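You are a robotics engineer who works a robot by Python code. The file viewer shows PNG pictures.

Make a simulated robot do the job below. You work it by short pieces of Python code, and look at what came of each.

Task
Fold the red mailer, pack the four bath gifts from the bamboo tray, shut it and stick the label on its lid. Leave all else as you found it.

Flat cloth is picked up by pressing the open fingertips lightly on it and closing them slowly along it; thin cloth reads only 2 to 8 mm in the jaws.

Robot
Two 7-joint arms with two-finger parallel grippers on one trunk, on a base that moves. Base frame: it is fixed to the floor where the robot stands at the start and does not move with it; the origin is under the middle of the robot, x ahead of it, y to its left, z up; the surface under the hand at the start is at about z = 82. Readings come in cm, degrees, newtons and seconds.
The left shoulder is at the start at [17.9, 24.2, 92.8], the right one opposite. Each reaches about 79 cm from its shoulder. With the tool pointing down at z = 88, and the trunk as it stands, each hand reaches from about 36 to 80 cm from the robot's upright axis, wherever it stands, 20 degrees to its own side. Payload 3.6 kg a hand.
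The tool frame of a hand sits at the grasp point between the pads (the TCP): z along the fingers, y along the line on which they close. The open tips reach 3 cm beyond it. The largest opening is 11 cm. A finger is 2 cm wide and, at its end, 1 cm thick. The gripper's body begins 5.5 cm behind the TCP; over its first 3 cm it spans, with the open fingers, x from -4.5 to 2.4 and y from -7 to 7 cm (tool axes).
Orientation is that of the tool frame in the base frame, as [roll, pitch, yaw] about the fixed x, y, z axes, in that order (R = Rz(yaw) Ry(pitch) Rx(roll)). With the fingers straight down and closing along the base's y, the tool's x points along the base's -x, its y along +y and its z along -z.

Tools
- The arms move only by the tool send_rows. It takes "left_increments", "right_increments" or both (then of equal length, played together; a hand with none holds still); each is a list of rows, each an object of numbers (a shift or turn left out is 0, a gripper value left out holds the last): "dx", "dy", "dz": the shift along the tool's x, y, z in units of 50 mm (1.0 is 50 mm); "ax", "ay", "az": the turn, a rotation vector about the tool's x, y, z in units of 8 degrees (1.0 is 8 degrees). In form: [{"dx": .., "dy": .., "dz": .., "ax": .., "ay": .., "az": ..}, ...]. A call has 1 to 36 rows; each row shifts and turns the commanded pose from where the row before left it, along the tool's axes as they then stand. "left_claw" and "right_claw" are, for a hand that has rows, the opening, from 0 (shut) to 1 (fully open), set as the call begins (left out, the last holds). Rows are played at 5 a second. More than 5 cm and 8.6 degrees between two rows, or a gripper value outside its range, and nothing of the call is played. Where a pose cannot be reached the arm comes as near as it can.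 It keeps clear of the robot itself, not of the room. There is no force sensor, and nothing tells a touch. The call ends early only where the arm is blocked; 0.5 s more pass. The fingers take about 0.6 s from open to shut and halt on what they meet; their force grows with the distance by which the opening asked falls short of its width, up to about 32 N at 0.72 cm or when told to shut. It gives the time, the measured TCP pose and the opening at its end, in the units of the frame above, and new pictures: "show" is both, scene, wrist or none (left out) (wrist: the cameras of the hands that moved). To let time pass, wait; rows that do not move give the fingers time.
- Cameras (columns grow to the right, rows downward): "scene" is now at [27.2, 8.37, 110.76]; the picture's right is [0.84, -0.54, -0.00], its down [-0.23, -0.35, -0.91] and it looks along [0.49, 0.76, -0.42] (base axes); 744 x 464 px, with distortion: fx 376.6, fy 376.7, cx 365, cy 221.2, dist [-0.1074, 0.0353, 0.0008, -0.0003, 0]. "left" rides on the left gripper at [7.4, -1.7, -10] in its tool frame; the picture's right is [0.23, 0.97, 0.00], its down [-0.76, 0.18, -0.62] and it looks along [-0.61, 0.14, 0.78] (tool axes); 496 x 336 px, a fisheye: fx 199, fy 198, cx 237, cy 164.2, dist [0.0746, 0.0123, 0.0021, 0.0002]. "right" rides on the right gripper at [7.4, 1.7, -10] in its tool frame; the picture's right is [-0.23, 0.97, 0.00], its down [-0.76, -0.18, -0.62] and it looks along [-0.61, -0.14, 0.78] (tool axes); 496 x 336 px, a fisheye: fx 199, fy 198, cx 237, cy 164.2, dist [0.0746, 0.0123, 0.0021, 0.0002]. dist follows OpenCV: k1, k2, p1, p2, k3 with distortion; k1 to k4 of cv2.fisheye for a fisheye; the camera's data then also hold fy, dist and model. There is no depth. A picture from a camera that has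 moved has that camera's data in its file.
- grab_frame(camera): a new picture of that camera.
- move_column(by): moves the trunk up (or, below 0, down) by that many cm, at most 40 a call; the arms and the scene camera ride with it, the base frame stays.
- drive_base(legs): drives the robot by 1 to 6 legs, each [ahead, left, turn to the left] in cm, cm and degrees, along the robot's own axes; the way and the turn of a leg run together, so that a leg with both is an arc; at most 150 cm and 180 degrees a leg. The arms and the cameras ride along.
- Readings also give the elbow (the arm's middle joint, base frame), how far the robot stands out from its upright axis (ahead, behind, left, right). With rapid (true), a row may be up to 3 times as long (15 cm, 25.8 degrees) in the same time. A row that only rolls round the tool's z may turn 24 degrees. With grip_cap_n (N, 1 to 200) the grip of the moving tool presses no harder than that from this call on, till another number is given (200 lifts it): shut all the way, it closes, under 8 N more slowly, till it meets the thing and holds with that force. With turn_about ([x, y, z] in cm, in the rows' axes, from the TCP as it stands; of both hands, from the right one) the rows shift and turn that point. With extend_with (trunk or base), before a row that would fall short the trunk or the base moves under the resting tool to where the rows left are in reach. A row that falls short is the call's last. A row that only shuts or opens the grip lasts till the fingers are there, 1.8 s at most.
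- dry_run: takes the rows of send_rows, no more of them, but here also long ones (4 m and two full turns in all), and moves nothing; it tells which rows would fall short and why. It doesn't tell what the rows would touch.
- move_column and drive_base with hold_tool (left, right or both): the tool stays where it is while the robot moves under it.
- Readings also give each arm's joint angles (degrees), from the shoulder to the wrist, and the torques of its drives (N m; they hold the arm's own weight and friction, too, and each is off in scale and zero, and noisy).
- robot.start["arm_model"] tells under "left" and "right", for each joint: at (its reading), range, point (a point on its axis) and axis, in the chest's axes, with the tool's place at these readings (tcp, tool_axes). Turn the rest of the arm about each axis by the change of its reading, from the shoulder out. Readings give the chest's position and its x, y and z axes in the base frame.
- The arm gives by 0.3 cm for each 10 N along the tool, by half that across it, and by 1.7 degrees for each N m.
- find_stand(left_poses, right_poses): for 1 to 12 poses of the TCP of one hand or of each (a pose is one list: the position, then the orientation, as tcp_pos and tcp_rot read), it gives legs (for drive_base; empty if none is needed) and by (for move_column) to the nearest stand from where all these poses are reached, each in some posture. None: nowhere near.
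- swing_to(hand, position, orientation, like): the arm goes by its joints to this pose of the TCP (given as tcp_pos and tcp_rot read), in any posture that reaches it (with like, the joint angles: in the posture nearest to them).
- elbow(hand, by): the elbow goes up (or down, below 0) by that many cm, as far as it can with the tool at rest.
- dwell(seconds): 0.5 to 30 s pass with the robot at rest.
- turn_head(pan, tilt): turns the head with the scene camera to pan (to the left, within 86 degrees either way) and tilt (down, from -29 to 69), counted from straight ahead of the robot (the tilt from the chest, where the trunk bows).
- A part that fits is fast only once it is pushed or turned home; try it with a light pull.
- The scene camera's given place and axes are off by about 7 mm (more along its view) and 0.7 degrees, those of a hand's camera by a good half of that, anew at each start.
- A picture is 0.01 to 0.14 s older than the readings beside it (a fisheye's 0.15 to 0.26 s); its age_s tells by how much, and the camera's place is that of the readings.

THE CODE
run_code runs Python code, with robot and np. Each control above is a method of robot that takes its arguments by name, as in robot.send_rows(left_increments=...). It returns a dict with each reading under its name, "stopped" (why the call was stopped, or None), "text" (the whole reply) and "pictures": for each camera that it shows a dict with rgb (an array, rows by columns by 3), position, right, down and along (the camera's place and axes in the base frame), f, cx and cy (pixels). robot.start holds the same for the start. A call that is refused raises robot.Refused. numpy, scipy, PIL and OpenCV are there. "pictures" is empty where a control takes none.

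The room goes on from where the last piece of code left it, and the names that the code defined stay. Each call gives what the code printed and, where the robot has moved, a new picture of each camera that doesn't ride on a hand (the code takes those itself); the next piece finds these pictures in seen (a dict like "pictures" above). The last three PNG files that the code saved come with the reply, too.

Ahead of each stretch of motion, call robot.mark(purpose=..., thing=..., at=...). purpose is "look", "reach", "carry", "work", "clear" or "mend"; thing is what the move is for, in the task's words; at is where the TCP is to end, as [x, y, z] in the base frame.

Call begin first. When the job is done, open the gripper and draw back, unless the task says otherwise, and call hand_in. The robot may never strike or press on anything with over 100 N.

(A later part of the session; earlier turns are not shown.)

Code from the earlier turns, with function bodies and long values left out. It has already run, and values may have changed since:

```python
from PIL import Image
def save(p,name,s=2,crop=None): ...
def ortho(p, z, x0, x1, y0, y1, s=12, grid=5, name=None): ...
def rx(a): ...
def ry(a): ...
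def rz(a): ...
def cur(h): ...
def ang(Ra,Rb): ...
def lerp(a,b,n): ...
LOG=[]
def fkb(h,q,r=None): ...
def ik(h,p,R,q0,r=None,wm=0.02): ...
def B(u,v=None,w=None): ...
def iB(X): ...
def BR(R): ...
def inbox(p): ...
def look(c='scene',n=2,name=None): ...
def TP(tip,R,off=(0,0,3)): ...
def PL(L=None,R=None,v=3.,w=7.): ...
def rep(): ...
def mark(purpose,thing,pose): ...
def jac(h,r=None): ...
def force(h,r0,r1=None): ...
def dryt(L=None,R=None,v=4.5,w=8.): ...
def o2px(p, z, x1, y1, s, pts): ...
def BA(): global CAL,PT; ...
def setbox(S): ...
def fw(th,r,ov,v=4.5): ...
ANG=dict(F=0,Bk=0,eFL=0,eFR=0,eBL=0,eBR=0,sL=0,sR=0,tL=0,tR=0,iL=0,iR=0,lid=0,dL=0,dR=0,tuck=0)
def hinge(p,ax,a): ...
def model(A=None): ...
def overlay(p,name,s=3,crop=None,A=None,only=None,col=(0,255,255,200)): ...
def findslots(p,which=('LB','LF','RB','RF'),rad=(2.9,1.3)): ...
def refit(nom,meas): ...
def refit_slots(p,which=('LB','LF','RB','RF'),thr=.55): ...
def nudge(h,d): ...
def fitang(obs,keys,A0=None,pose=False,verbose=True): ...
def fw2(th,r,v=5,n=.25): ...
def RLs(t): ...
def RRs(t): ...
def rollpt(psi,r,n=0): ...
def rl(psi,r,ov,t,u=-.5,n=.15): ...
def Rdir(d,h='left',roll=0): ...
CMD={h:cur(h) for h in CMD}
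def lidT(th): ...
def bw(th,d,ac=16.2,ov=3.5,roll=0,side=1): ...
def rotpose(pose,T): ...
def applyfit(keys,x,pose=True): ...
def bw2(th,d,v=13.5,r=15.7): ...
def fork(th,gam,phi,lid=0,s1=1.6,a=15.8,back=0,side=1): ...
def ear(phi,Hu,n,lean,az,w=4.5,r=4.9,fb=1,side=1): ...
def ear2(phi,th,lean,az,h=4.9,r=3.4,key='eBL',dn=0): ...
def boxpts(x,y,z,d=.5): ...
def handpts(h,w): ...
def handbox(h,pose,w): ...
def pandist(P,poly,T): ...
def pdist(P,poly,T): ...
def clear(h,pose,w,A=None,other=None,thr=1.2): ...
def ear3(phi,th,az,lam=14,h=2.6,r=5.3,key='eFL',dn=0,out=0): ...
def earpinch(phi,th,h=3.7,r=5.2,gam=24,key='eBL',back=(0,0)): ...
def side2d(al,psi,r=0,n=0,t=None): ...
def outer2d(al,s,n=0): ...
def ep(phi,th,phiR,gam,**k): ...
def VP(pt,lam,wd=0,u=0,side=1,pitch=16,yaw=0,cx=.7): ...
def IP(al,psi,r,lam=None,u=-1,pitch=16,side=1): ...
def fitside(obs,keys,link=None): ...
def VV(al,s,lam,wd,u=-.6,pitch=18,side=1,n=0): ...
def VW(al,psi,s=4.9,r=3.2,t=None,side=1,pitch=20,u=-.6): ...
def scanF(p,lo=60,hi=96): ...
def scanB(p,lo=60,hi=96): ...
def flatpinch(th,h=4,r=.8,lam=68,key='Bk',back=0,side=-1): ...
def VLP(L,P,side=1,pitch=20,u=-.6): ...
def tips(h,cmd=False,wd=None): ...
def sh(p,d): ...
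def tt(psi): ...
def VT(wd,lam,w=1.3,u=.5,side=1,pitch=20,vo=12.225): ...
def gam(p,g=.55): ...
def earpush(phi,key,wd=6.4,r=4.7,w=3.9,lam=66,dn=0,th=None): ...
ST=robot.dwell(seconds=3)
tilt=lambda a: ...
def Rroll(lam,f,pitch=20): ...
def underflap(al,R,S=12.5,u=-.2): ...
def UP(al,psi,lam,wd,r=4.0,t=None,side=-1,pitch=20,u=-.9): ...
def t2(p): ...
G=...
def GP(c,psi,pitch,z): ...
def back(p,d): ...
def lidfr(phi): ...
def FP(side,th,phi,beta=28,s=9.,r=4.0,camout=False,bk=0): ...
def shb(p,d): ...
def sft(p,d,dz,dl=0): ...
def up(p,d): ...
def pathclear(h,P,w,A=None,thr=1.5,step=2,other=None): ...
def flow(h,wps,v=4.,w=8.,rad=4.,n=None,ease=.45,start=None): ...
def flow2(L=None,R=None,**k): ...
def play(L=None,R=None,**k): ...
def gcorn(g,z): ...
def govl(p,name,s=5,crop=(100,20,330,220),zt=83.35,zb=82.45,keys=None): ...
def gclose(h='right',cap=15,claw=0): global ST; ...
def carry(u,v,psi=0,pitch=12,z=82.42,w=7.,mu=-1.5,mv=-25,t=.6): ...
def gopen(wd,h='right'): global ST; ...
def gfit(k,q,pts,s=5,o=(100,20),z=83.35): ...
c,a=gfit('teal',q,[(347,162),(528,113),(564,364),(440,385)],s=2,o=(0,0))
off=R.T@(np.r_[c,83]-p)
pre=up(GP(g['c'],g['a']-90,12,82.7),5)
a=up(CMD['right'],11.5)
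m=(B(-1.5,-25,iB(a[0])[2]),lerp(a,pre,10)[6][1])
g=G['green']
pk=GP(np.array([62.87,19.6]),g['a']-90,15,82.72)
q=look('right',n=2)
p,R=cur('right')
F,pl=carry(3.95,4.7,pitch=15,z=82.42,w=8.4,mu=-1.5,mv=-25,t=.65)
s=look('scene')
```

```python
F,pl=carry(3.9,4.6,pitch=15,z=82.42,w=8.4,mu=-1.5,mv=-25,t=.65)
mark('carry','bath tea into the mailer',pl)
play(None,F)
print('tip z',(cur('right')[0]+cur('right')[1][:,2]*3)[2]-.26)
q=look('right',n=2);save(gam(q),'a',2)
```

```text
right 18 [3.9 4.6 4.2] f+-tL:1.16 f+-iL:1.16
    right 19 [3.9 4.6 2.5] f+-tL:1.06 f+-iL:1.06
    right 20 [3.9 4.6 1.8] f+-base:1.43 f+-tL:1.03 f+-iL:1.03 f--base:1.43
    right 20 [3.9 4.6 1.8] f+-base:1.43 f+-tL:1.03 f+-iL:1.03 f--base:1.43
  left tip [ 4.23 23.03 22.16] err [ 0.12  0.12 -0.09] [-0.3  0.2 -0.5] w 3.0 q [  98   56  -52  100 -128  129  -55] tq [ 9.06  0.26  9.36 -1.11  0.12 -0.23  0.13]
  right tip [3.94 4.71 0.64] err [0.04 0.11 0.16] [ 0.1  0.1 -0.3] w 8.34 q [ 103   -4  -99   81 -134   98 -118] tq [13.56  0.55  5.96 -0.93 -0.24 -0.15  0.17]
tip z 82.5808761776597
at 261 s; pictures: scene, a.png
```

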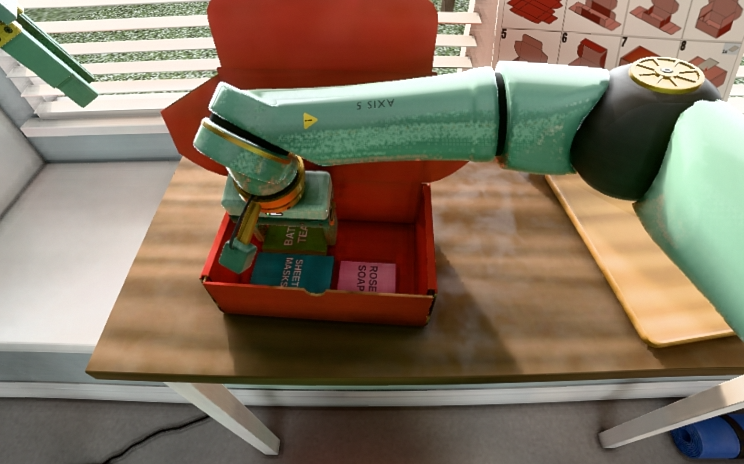

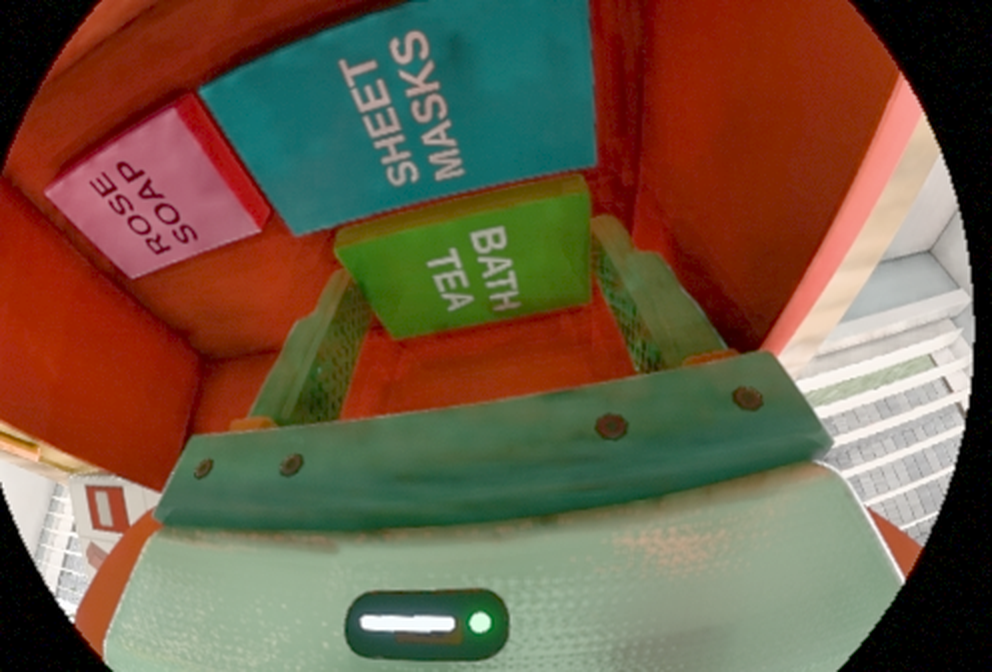

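```python
mark('clear','bath tea',up(CMD['right'],11))
print(gopen(8.95))
g=G['orange'];pre=up(GP(g['c'],g['a']-90,15,82.7),5)
a=sh(CMD['right'],(-1,0,11.5));m=(B(-1.5,-25,iB(a[0])[2]),lerp(a,pre,10)[3][1])
F=flow('right',[a,m,pre],v=4.3,w=8.3,rad=[3,8],ease=.25)
pathclear('right',F[1:],8.95,thr=1.3,step=1)
print(len(F),dryt(None,F,4.95,8.55))
mark('reach','bath melts',pre)
play(None,F)
q=look('right',n=3,name='go');govl(q,'a',keys=['orange'])
```

```text
8.93
20 (20, 'every row is in reach')
  left tip [ 4.23 23.   22.17] err [ 0.13  0.09 -0.08] [-0.3  0.2 -0.6] w 3.0 q [  98   56  -52  100 -128  129  -55] tq [ 9.08  0.25  9.48 -1.16  0.09 -0.22  0.14]
  right tip [ 13.76 -55.95   5.49] err [-0.12 -0.03 -0.27] [ 0.2 -0.  -0.2] w 8.93 q [ 112   62 -102   75 -131  101 -130] tq [12.82 -1.11  6.19 -1.45 -0.27 -0.08  0.17]
at 266 s; pictures: scene, a.png
```

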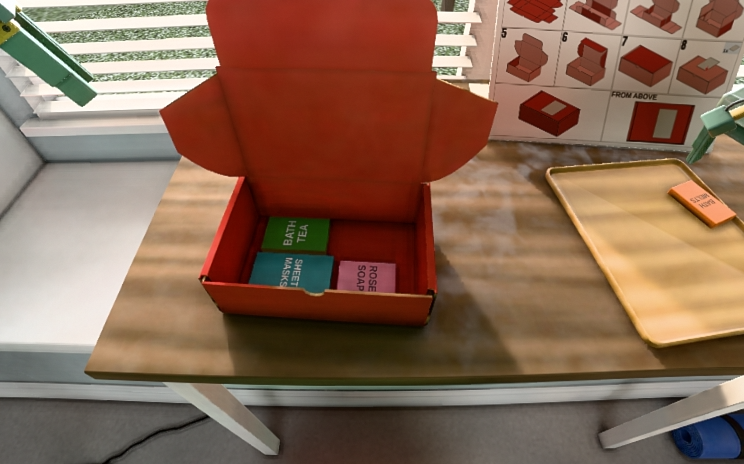

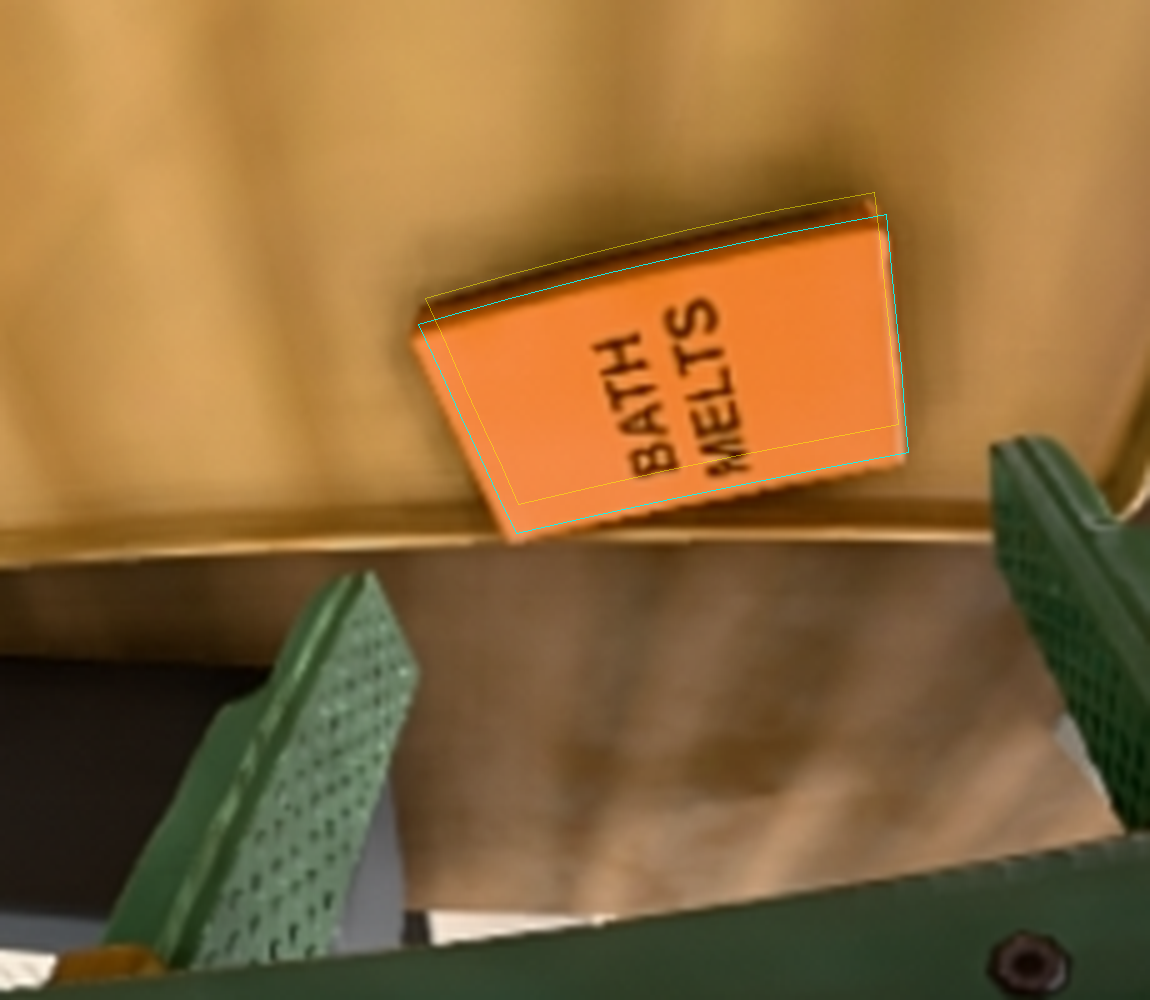

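```python
g=G['orange'];pk=GP(np.array([64.48,8.92]),g['a']-90,15,82.76)
mark('reach','bath melts',pk)
play(None,flow('right',[pk],v=2.2))
print('tip z',(cur('right')[0]+cur('right')[1][:,2]*3)[2]-.26)
print('width',gclose())
q=look('right',n=2);govl(q,'a',keys=['orange'])
p,R=cur('right');print('tip xy',(p+R[:,2]*3)[:2])
s=look('scene',n=4,name='s91');ortho(inbox(s),1.1,-10,12,-15,15,s=36,grid=2,name='b');overlay(s,'c',3,crop=(140,0,520,340),col=(0,255,255,130))
```

```text
left tip [ 4.24 22.99 22.16] err [ 0.14  0.09 -0.09] [-0.3  0.2 -0.6] w 3.0 q [  98   56  -52  100 -128  129  -55] tq [ 9.25  0.5   9.4  -1.09  0.11 -0.21  0.1 ]
  right tip [ 13.9  -55.95   0.72] err [ 0.    0.06 -0.1 ] [ 0.1  0.  -0.2] w 8.93 q [ 105   61 -101   74 -130   94 -125] tq [12.99  0.96  6.32 -1.   -0.29 -0.16  0.16]
tip z 82.660871762036
width 7.91
tip xy [64.46  8.99]
at 268 s; pictures: scene, a.png, b.png, c.png
```

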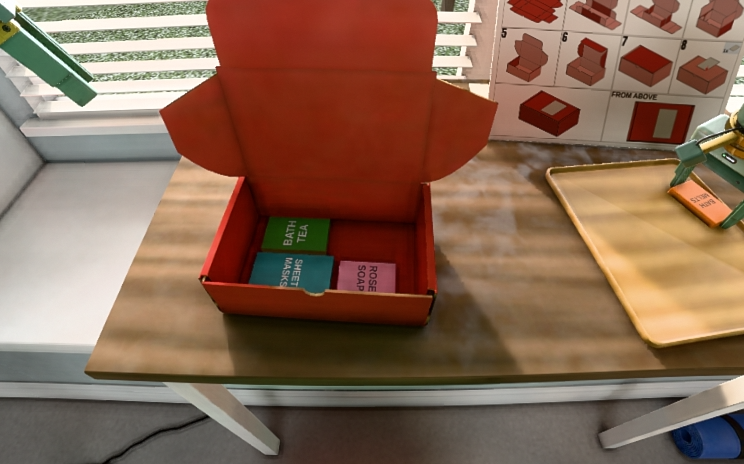

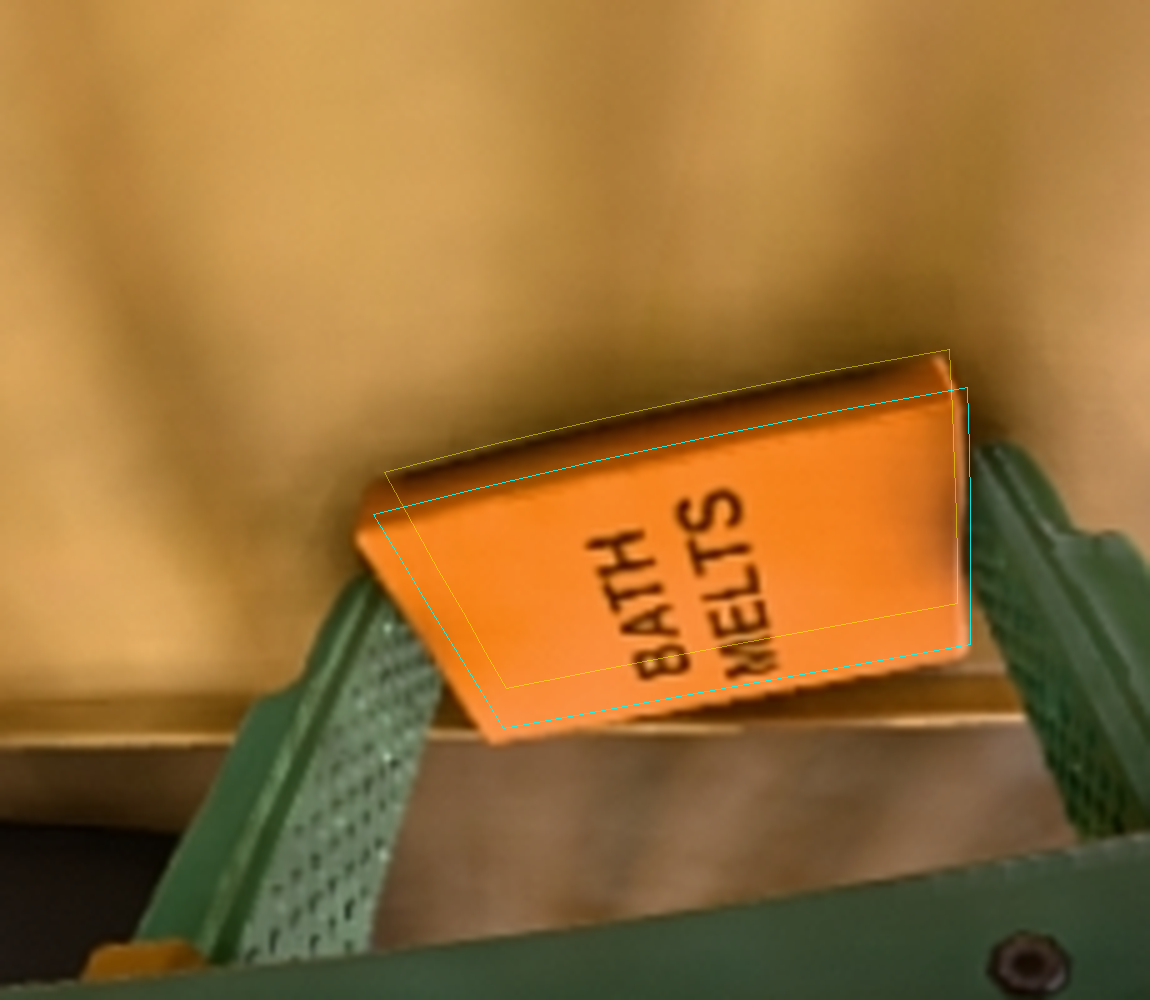

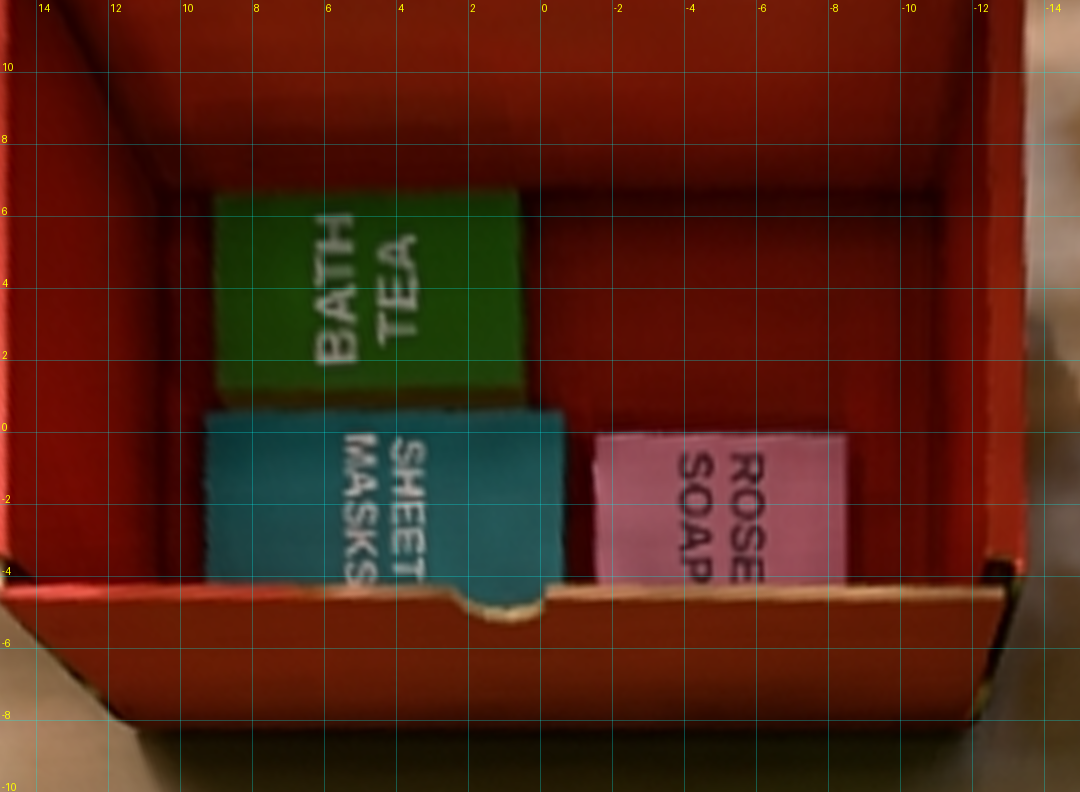

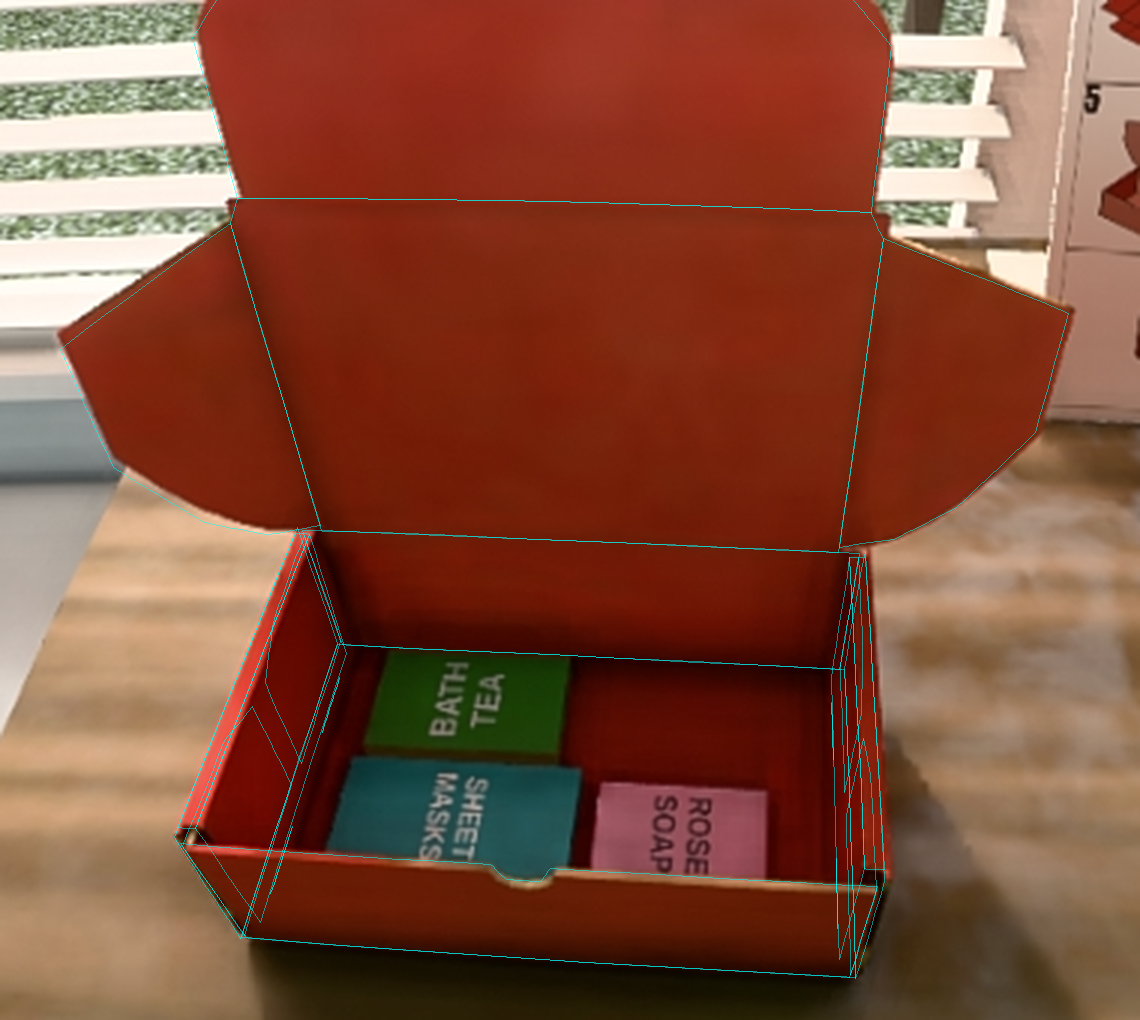

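```python
F,pl=carry(3.4,-5.15,pitch=15,z=82.55,w=7.9,mu=-1.5,mv=-25,t=.7)
print(clear('right',pl,8.45,other=(CMD['left'],3)))
mark('carry','bath melts into the mailer',pl)
play(None,F)
print('tip z',(cur('right')[0]+cur('right')[1][:,2]*3)[2]-.26)
q=look('right',n=2);save(gam(q),'a',2)
```

```text
right 15 [ 3.4 -5.2  7.1] f--tR:1.35 f--iR:1.35
    right 16 [ 3.4 -5.2  4.3] f--eBR:1.34 f--tR:0.87 f--iR:0.87
    right 17 [ 3.4 -5.2  2.6] f--eBR:1.25 f--sR:1.42 f--tR:0.77 f--iR:0.77
    right 18 [ 3.4 -5.2  1.9] f--eBR:1.22 f--sR:1.38 f--tR:0.73 f--iR:0.73
    right 18 [ 3.4 -5.2  1.9] f--eBR:1.22 f--sR:1.38 f--tR:0.73 f--iR:0.73
hands 21.3 f+-base:0.22 f+-table:0.60 f--base:0.22 f--eBR:0.88 f--sR:1.04 f--tR:0.39 f--iR:0.39 f--table:0.60 body-sR:0.58 body-tR:0.42 body-iR:0.46
  left tip [ 4.23 23.02 22.16] err [ 0.13  0.11 -0.09] [-0.3  0.2 -0.5] w 3.0 q [  97   56  -52  100 -128  128  -55] tq [ 9.16  0.49  9.31 -0.98  0.14 -0.23  0.13]
  right tip [ 3.44 -5.04  0.59] err [ 0.04  0.12 -0.02] [-0.1 -0.1 -0.1] w 7.91 q [ 104   14 -100  101 -137   97 -116] tq [13.35  1.34  6.78 -1.01 -0.27 -0.12  0.09]
tip z 82.53358651885792
at 273 s; pictures: scene, a.png
```

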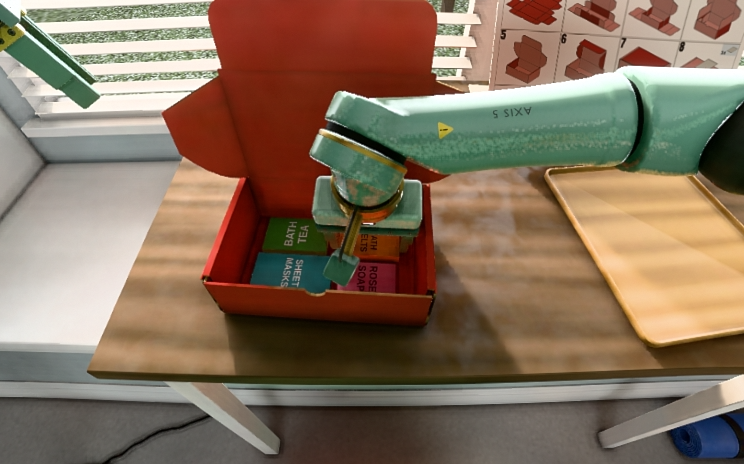

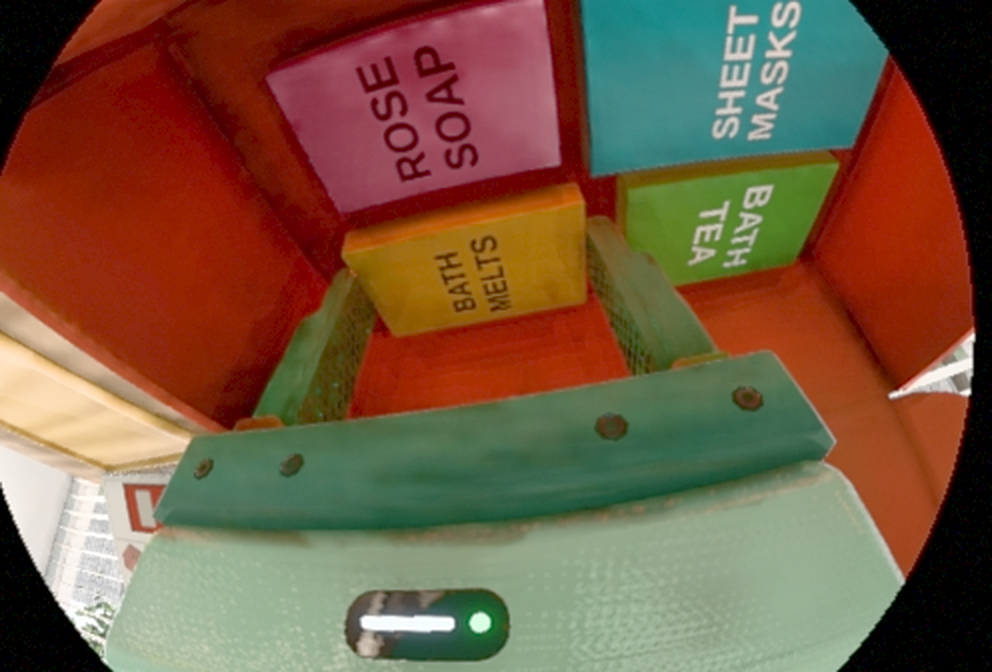

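```python
def TK(phi,tau,dt=3.8,vt=-8.5,cam=1,gam_=0,bk=0,nn=0):
    H,S,D=lidfr(phi);t=np.radians(tau);T=np.cos(t)*S+np.sin(t)*D;N=-np.sin(t)*S+np.cos(t)*D;g=np.radians(gam_)
    z=np.cos(g)*np.array([0,1.,0])+np.sin(g)*T;x=cam*(np.cos(g)*T-np.sin(g)*np.array([0,1.,0]))
    return TP(H+15*S+dt*T+[0,vt,0]-bk*z+nn*N,np.c_[x,np.cross(z,x),z])
def seqik(h,poses,d,dz,dl,q=None):
    q=np.array(ST[h+'_joint angles']) if q is None else q;E=[];Q=[]
    for p in poses:
        ps=sft(p,d,dz,dl);q,e=ik(h,ps[0],ps[1],q);E.append(e);Q.append(q)
    return np.round(E,1),np.round(Q)
def fl(side,th0,beta=20,ph=46): return [FP(side,th,phi,beta,bk=bk) for th,phi,bk in ((th0,-1.3,6),(th0,-1.3,0),(60,0,0),(95,0,0),(95,20,0),(95,35,0),(95,ph,0))]
for d,dz,dl in ((6,-10,3),(7,-14,3),(6,-14,6),(8,-10,6)):
    print('back',d,'trunk',dz,'left',dl)
    E,Q=seqik('left',fl(1,38),d,dz,dl);print(' L',E,Q[-1])
    E,Q=seqik('right',fl(-1,0),d,dz,dl);print(' R',E,Q[0],Q[-1])
    for cam in (1,-1):
        a=FP(-1,95,46,20,bk=7);b=TK(46,0,cam=cam,bk=4)
        E2,Q2=seqik('right',lerp(a,b,5)+[TK(46,t,cam=cam) for t in (0,35,70,105)]+[TK(68,103,cam=cam)],d,dz,dl,Q[-1]);print('  tuck cam',cam,'turn',round(ang(a[1],b[1])),E2,Q2[5],Q2[-1])
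```

```text
back 6 trunk -10 left 3
 L [0. 0. 0. 0. 0. 0. 0.] [ 156.   22. -134.  142. -164.   86.  111.]
 R [0. 0. 0. 0. 0. 0. 0.] [133.  24. -97.  51. -98. 126. -97.] [ 148.   16. -121.  137. -162.  105.  103.]
  tuck cam 1 turn 113 [4.3 5.4 1.4 0.  0.  0.  0.  0.  5.4 0. ] [ 62.  45. -28. 117. -71.  58. -99.] [ 115.   60. -119.  118. -143.  -41. -106.]
  tuck cam -1 turn 130 [0.1 0.  0.  0.  0.  0.  0.  0.  0.  0. ] [ 79.  57. -53. 117. -44.  43.  67.] [ 51.  52. -40. 118. -57.  48. -68.]
back 7 trunk -14 left 3
 L [0. 0. 0. 0. 0. 0. 0.] [ 143.   35. -114.  138. -164.   98.   84.]
 R [0. 0. 0. 0. 0. 0. 0.] [ 137.   13. -104.   29. -101.  138. -115.] [ 148.   21. -115.  134. -158.  104.   93.]
  tuck cam 1 turn 113 [2.7 3.7 0.2 0.  0.  0.  0.  0.  5.  0. ] [ 71.  45. -31. 113. -69.  58. -96.] [ 121.   59. -119.  117. -144.  -41.  -99.]
  tuck cam -1 turn 130 [0. 0. 0. 0. 0. 0. 0. 0. 0. 0.] [ 87.  55. -54. 113. -45.  46.  72.] [ 60.  53. -42. 117. -55.  48. -63.]
back 6 trunk -14 left 6
 L [0. 0. 0. 0. 0. 0. 0.] [ 145.   28. -113.  137. -162.  100.   88.]
 R [0. 0. 0. 0. 0. 0. 0.] [ 138.   20. -104.   37. -100.  137. -113.] [ 148.   28. -115.  140. -161.  106.   91.]
  tuck cam 1 turn 113 [4.4 4.6 0.6 0.  0.  0.  0.  0.  5.7 0. ] [ 66.  47. -24. 114. -69.  64. -98.] [ 121.   65. -118.  118. -149.  -45.  -93.]
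  tuck cam -1 turn 130 [0. 0. 0. 0. 0. 0. 0. 0. 0. 0.] [ 84.  60. -51. 114. -42.  49.  68.] [ 54.  56. -35. 118. -53.  52. -66.]
back 8 trunk -10 left 6
 L [0. 0. 0. 0. 0. 0. 0.] [ 148.   21. -127.  135. -164.   91.  103.]
 R [0. 0. 0. 0. 0. 0. 0.] [ 133.   20. -101.   38. -100.  131. -110.] [ 149.   22. -126.  138. -164.   99.  102.]
  tuck cam 1 turn 113 [4.3 3.8 0.  0.  0.  0.  0.  1.  6.7 0. ] [  61.   44.  -23.  111.  -72.   67. -105.] [ 114.   61. -118.  112. -146.  -48.  -98.]
  tuck cam -1 turn 130 [0. 0. 0. 0. 0. 0. 0. 0. 0. 0.] [ 77.  58. -50. 111. -44.  52.  61.] [ 50.  52. -35. 112. -56.  57. -73.]
at 273 s; pictures: none, as the robot has not moved
```

```python
for r in (robot.start,ST): print(r['chest position'],r['chest axes'],r['robot x, y, heading'],r['trunk travel left (down, up)'],r['stands out'])
seenz={}
for r in LOG:
    if 'chest position' in r: seenz.setdefault(round(r['chest position'][2]),r)
for z,r in sorted(seenz.items()): 
    x,y,hd=r['robot x, y, heading'];print(z,(rz(-hd)@(np.array(r['chest position'])-[x,y,0])).round(1),np.round(r['chest axes'],3).tolist(),r['trunk travel left (down, up)'])
```

```text
[16.2, 0.08, 93.57] [[0.8942, -0.0001, -0.4477], [0.0, 1.0, -0.0001], [0.4477, 0.0001, 0.8942]] [-0.23, 0.17, 0.1] [-5.0, 71.3] [50.9, 27.0, 56.1, 30.9]
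[20.4, 66.42, 109.87] [[0.9655, -0.1071, -0.2375], [0.1102, 0.9939, -0.0002], [0.2361, -0.026, 0.9714]] [11.81, 67.27, -6.1] [-21.1, 55.2] [58.6, 28.9, 56.4, 34.2]
110 [  8.6  -0.  110. ] [[0.965, -0.107, -0.238], [0.11, 0.994, -0.0], [0.236, -0.026, 0.971]] [-21.1, 55.2]
122 [  4.7  -0.2 121.7] [[0.993, 0.0, -0.122], [-0.0, 1.0, -0.0], [0.122, 0.0, 0.993]] [-33.0, 43.3]
at 273 s; pictures: none, as the robot has not moved
```

```python
fx_=np.polyfit([93.57,110,121.7],[16.43,8.6,4.7],2);fb_=np.polyfit([93.57,110,121.7],[26.6,13.74,7.0],2)
def VR(d,dz,dl,turn=0):
    x,y,hd=ST['robot x, y, heading'];o=np.array([x,y,0])+rz(hd)@np.array([-d,dl,0]);z=ST['chest position'][2]+dz;hd+=turn
    return {'chest position':o+rz(hd)@np.array([np.polyval(fx_,z),0,0])+[0,0,z],'chest axes':(rz(hd)@ry(np.polyval(fb_,z))).T}
def seq2(h,poses,r,q=None):
    q=np.array(ST[h+'_joint angles']) if q is None else q;E=[];Q=[]
    for p in poses:
        q,e=ik(h,p[0],p[1],q,r);E.append(e);Q.append(q)
    return np.round(E,1),np.round(Q)
for d,dz,dl in ((10,-8,3),(11,-10,4),(13,-13,4),(9,-8,6),(8,-5,6),(8,0,6)):
    r=VR(d,dz,dl);print('back',d,'trunk',dz,'left',dl)
    E,Q=seq2('left',fl(1,38),r);print(' L',E,Q[-1])
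    E,Q=seq2('right',fl(-1,0),r);print(' R',E,Q[0],Q[1],Q[-1])
    cam=-1;a=FP(-1,95,46,20,bk=7);b=TK(46,0,cam=cam,bk=4)
    E2,Q2=seq2('right',lerp(a,b,5)+[TK(46,t,cam=cam) for t in (0,35,70,105)]+[TK(68,103,cam=cam)],r,Q[-1]);print('  tuck',E2,Q2[5],Q2[-1],fkb('right',Q2[-1],r)[2][3].round())
```

```text
back 10 trunk -8 left 3
 L [0.  0.  0.  0.  0.  0.  0.1] [ 170.    7. -146.  141. -164.   73.  134.]
 R [0. 0. 0. 0. 0. 0. 0.] [ 136.   25.  -94.   53. -100.  124.  -95.] [130.  27. -91.  63. -99. 114. -84.] [ 152.   14. -125.  137. -164.  104.  107.]
  tuck [0.3 0.  0.  0.  0.  0.  0.  0.  0.  0. ] [ 81.  57. -52. 116. -46.  44.  65.] [ 55.  51. -39. 116. -58.  50. -71.] [25. 21. 85.]
back 11 trunk -10 left 4
 L [0. 0. 0. 0. 0. 0. 0.] [ 160.   23. -130.  139. -164.   88.  107.]
 R [0. 0. 0. 0. 0. 0. 0.] [ 140.   23.  -96.   47. -101.  128. -101.] [ 133.   27.  -91.   59. -100.  118.  -88.] [ 154.   19. -121.  138. -164.  105.  100.]
  tuck [0. 0. 0. 0. 0. 0. 0. 0. 0. 0.] [ 85.  58. -51. 115. -45.  46.  66.] [ 58.  53. -38. 116. -57.  51. -69.] [25. 22. 84.]
back 13 trunk -13 left 4
 L [0. 0. 0. 0. 0. 0. 0.] [ 154.   32. -116.  137. -164.   97.   88.]
 R [0. 0. 0. 0. 0. 0. 0.] [ 146.   16. -101.   33. -103.  137. -113.] [ 139.   23.  -93.   51. -101.  124.  -95.] [ 154.   24. -114.  136. -163.  108.   90.]
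  tuck [0. 0. 0. 0. 0. 0. 0. 0. 0. 0.] [ 92.  56. -50. 113. -47.  48.  71.] [ 67.  54. -40. 116. -55.  50. -65.] [26. 21. 83.]
back 9 trunk -8 left 6
 L [0. 0. 0. 0. 0. 0. 0.] [ 159.   13. -133.  139. -164.   89.  116.]
 R [0. 0. 0. 0. 0. 0. 0.] [ 137.   30.  -94.   57. -101.  125.  -96.] [ 130.   33.  -91.   67. -100.  115.  -86.] [ 158.   16. -131.  142. -164.   99.  113.]
  tuck [1.8 0.  0.  0.  0.  0.  0.  0.  0.  0. ] [ 78.  62. -48. 117. -42.  48.  60.] [ 48.  54. -31. 117. -57.  55. -74.] [24. 23. 85.]
back 8 trunk -5 left 6
 L [0. 0. 0. 0. 0. 0. 0.] [ 165.   -5. -146.  139. -164.   76.  143.]
 R [0. 0. 0. 0. 0. 0. 0.] [ 131.   32.  -94.   61. -100.  120.  -92.] [125.  34. -91.  69. -99. 111. -83.] [ 159.    4. -141.  141. -164.   91.  130.]
  tuck [2.4 0.  0.  0.  0.  0.  0.  0.  0.  0. ] [ 70.  61. -47. 117. -43.  49.  55.] [ 42.  51. -31. 114. -60.  58. -79.] [23. 24. 86.]
back 8 trunk 0 left 6
 L [0.  0.  0.  0.  0.  0.  1.3] [ 150.   -7. -147.  131. -164.   80.  139.]
 R [0.  0.  0.  0.  0.  0.  0.9] [122.  31. -94.  60. -99. 113. -92.] [116.  32. -92.  66. -99. 104. -84.] [ 149.   -5. -147.  135. -164.   87.  138.]
  tuck [1.7 0.  0.  0.  0.  0.  0.  0.  0.  0. ] [ 60.  57. -47. 110. -46.  52.  47.] [ 37.  45. -32. 104. -63.  64. -88.] [21. 27. 89.]
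at 273 s; pictures: none, as the robot has not moved
```

```python
s=look('scene',n=3)
ANG['dL']=36.5
BE=21
preR=FP(-1,0,-1.3,BE,r=9.0);preL=FP(1,36.5,-1.3,BE,r=9.0)
a=sh(CMD['right'],(-1,0,11.5));m=(B(0.5,-24,18),lerp(a,preR,10)[7][1])
FR=flow('right',[a,m,preR],v=4.2,w=8.3,rad=[3,5],ease=.3)
pathclear('right',FR[1:4],8.45,thr=1.,step=1);pathclear('right',FR[4:],8.45,thr=1.5,step=1)
FL=flow('left',[preL],n=len(FR)-4)
pathclear('left',FL,3,thr=1.5,step=1)
print(len(FR),dryt(None,FR,4.95,8.55))
for r,n in ((VR(0,-10,0),'trunk first'),(VR(11,0,4),'base first'),(VR(11,-10,4),'both')):
    print(n,seq2('right',[preR],r),seq2('left',[preL],r))
for be in (18,21):
  for th in (0,30,60,95): print(be,th,clear('right',FP(-1,th,-1.3,be),.25,{'dR':th},thr=2.5))
```

```text
16 (16, 'every row is in reach')
trunk first (array([0.]), array([[131.,  45., -80.,  96., -99., 115., -67.]])) (array([0.]), array([[ 131.,   59.,  -74.,  111., -106.,  117.,  -37.]]))
base first (array([0.]), array([[116.,  30., -94.,  54., -98., 108., -95.]])) (array([0.]), array([[ 116.,   40.,  -90.,   81., -105.,   95.,  -43.]]))
both (array([0.]), array([[ 134.,   33.,  -92.,   61., -101.,  120.,  -94.]])) (array([0.]), array([[ 133.,   41.,  -85.,   84., -106.,  111.,  -45.]]))
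18 0 hands 29.2 f+-dR:0.00 f--dR:-0.01 cam-tuck:1.54
18 30 hands 29.3 f+-dR:0.00 f--dR:-0.00 cam-tuck:1.69
18 60 hands 27.8 f+-dR:0.00 f--dR:-0.00 cam-tuck:2.00
18 95 hands 23.5 f+-dR:-0.00 f--dR:0.00 cam-tuck:1.92
21 0 hands 29.9 f+-dR:0.00 f--dR:-0.01 cam-tuck:2.15
21 30 hands 29.9 f+-dR:0.00 f--dR:-0.00 cam-tuck:2.16
21 60 hands 28.1 f+-dR:0.00 f--dR:-0.00 cam-tuck:2.34
21 95 hands 23.5 f+-dR:-0.00 f--dR:0.00 cam-tuck:2.22
at 273 s; pictures: scene
```

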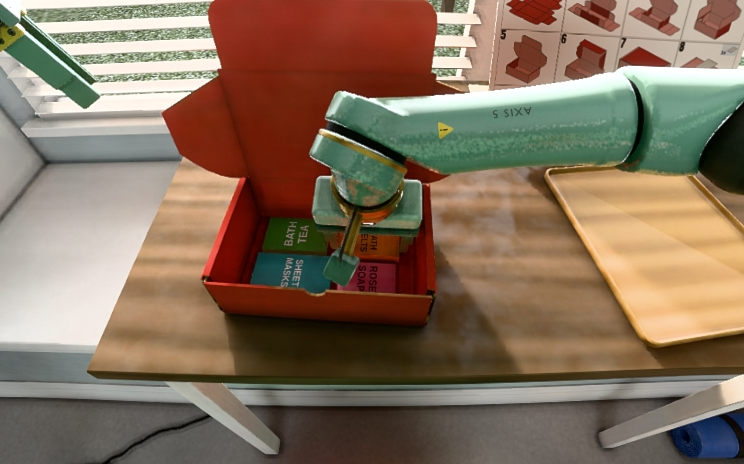

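```python
BE=19.5
preR=FP(-1,0,-1.3,BE,r=9.0);preL=FP(1,36.5,-1.3,BE,r=9.0)
m=(B(0.5,-24,18),lerp(a,preR,10)[7][1])
FR=flow('right',[a,m,preR],v=4.2,w=8.3,rad=[3,5],ease=.3)
FL=[CMD['left']]*6+flow('left',[preL],n=len(FR)-6)
mark('clear','bath melts',a)
print(gopen(8.45))
mark('reach','side flaps of the lid',preR)
play(FL,FR)
s=look('scene',n=4,name='s92');overlay(s,'a',3,crop=(100,0,560,340),col=(0,255,255,110))
print(ST['stands out'],ST['left_elbow'],ST['right_elbow'])
```

```text
8.43
  left tip [ 2.56 18.27 16.54] err [ 0.1   0.04 -0.17] [0.  0.5 0. ] w 3.0 q [  90   53  -52  110 -130  124  -44] tq [ 9.16  0.82  9.56 -0.94  0.12 -0.24  0.11]
  right tip [  7.84 -19.77  16.48] err [ 0.    0.23 -0.11] [ 0.1  0.  -0.1] w 8.43 q [ 104   42  -72   94 -114  113  -69] tq [14.36  1.52  6.77 -0.58  0.03 -0.18  0.17]
[60.6, 28.9, 55.4, 50.4] [47.8, 111.53, 105.91] [42.1, 20.48, 110.28]
at 278 s; pictures: scene, a.png
```

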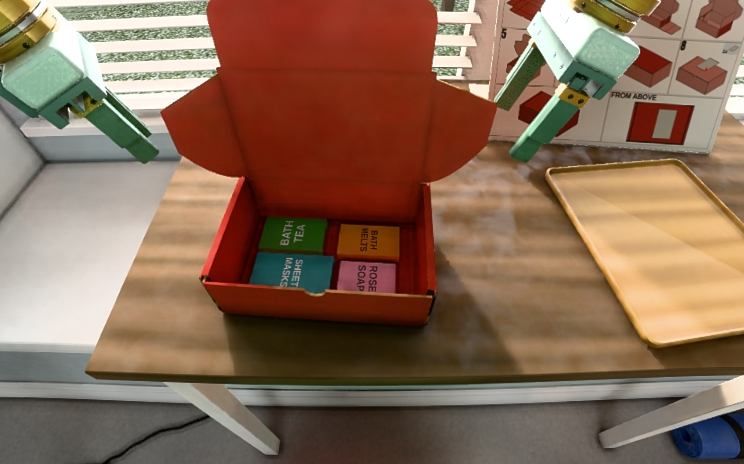

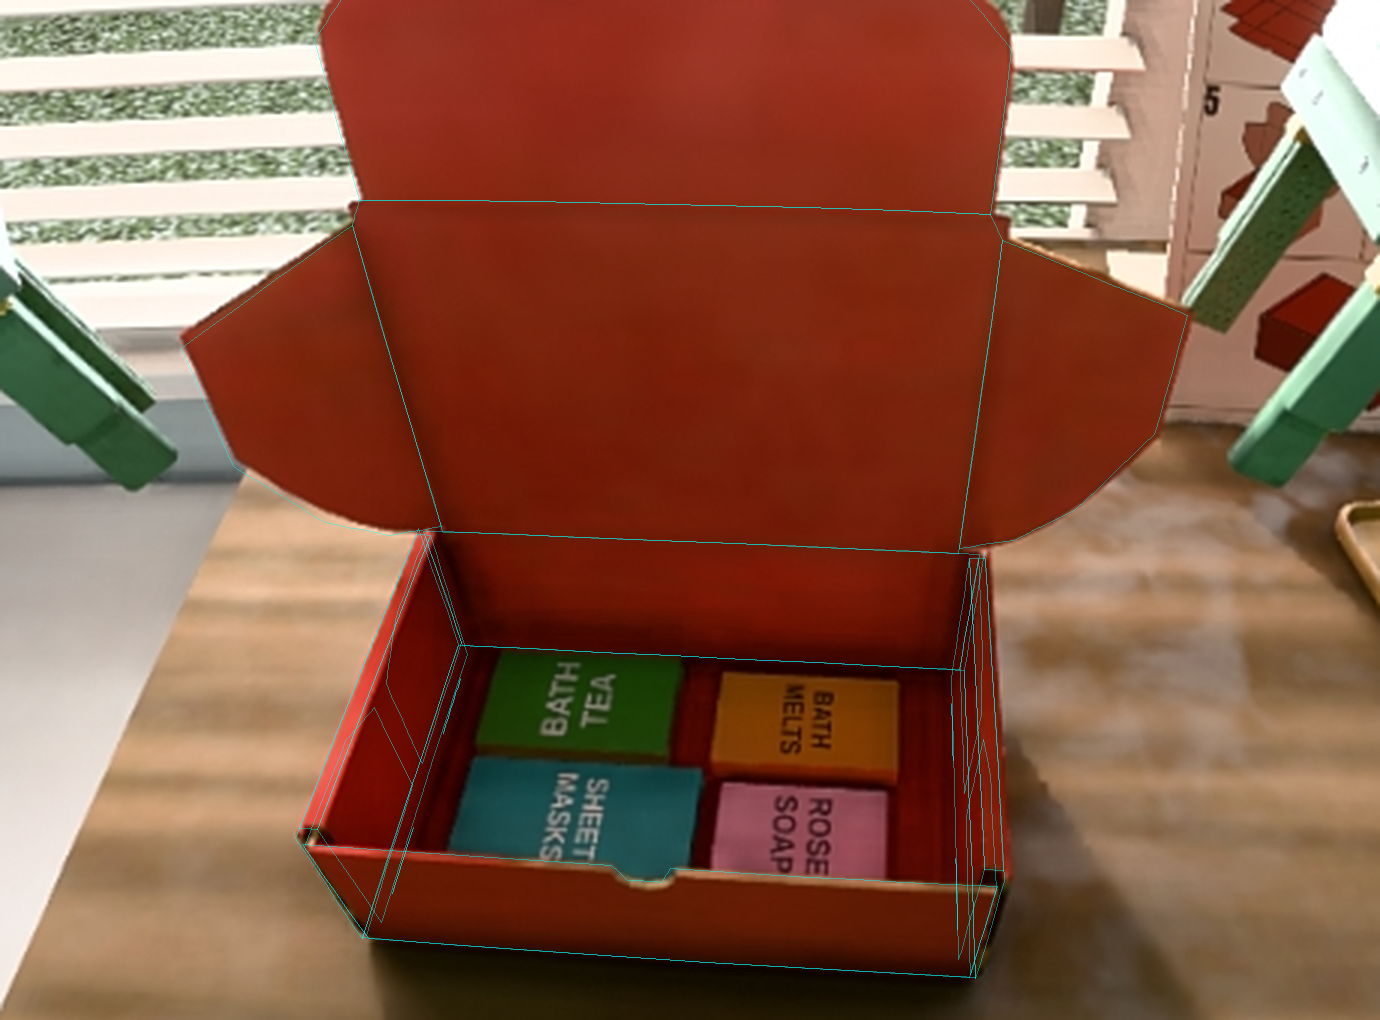

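```python
def enh(p,name,s,crop):
    a=p['rgb'][crop[1]:crop[3],crop[0]:crop[2]].astype(float);g=a[...,0]+a[...,1]
    lo,hi=np.percentile(g,[1,85]);g=np.clip((g-lo)/(hi-lo),0,1)**.7*255
    Image.fromarray(g.astype(np.uint8)).resize((g.shape[1]*s,g.shape[0]*s),Image.BICUBIC).save(name+'.png')
enh(q,'a',5,(0,0,220,220))
ql=look('left',n=4,name='lpre');qr=look('right',n=4,name='rpre')
overlay(gam(ql),'b',2.5,col=(0,255,255,120));overlay(gam(qr),'c',2.5,col=(0,255,255,120))
```

```text
at 278 s; pictures: a.png, b.png, c.png
```

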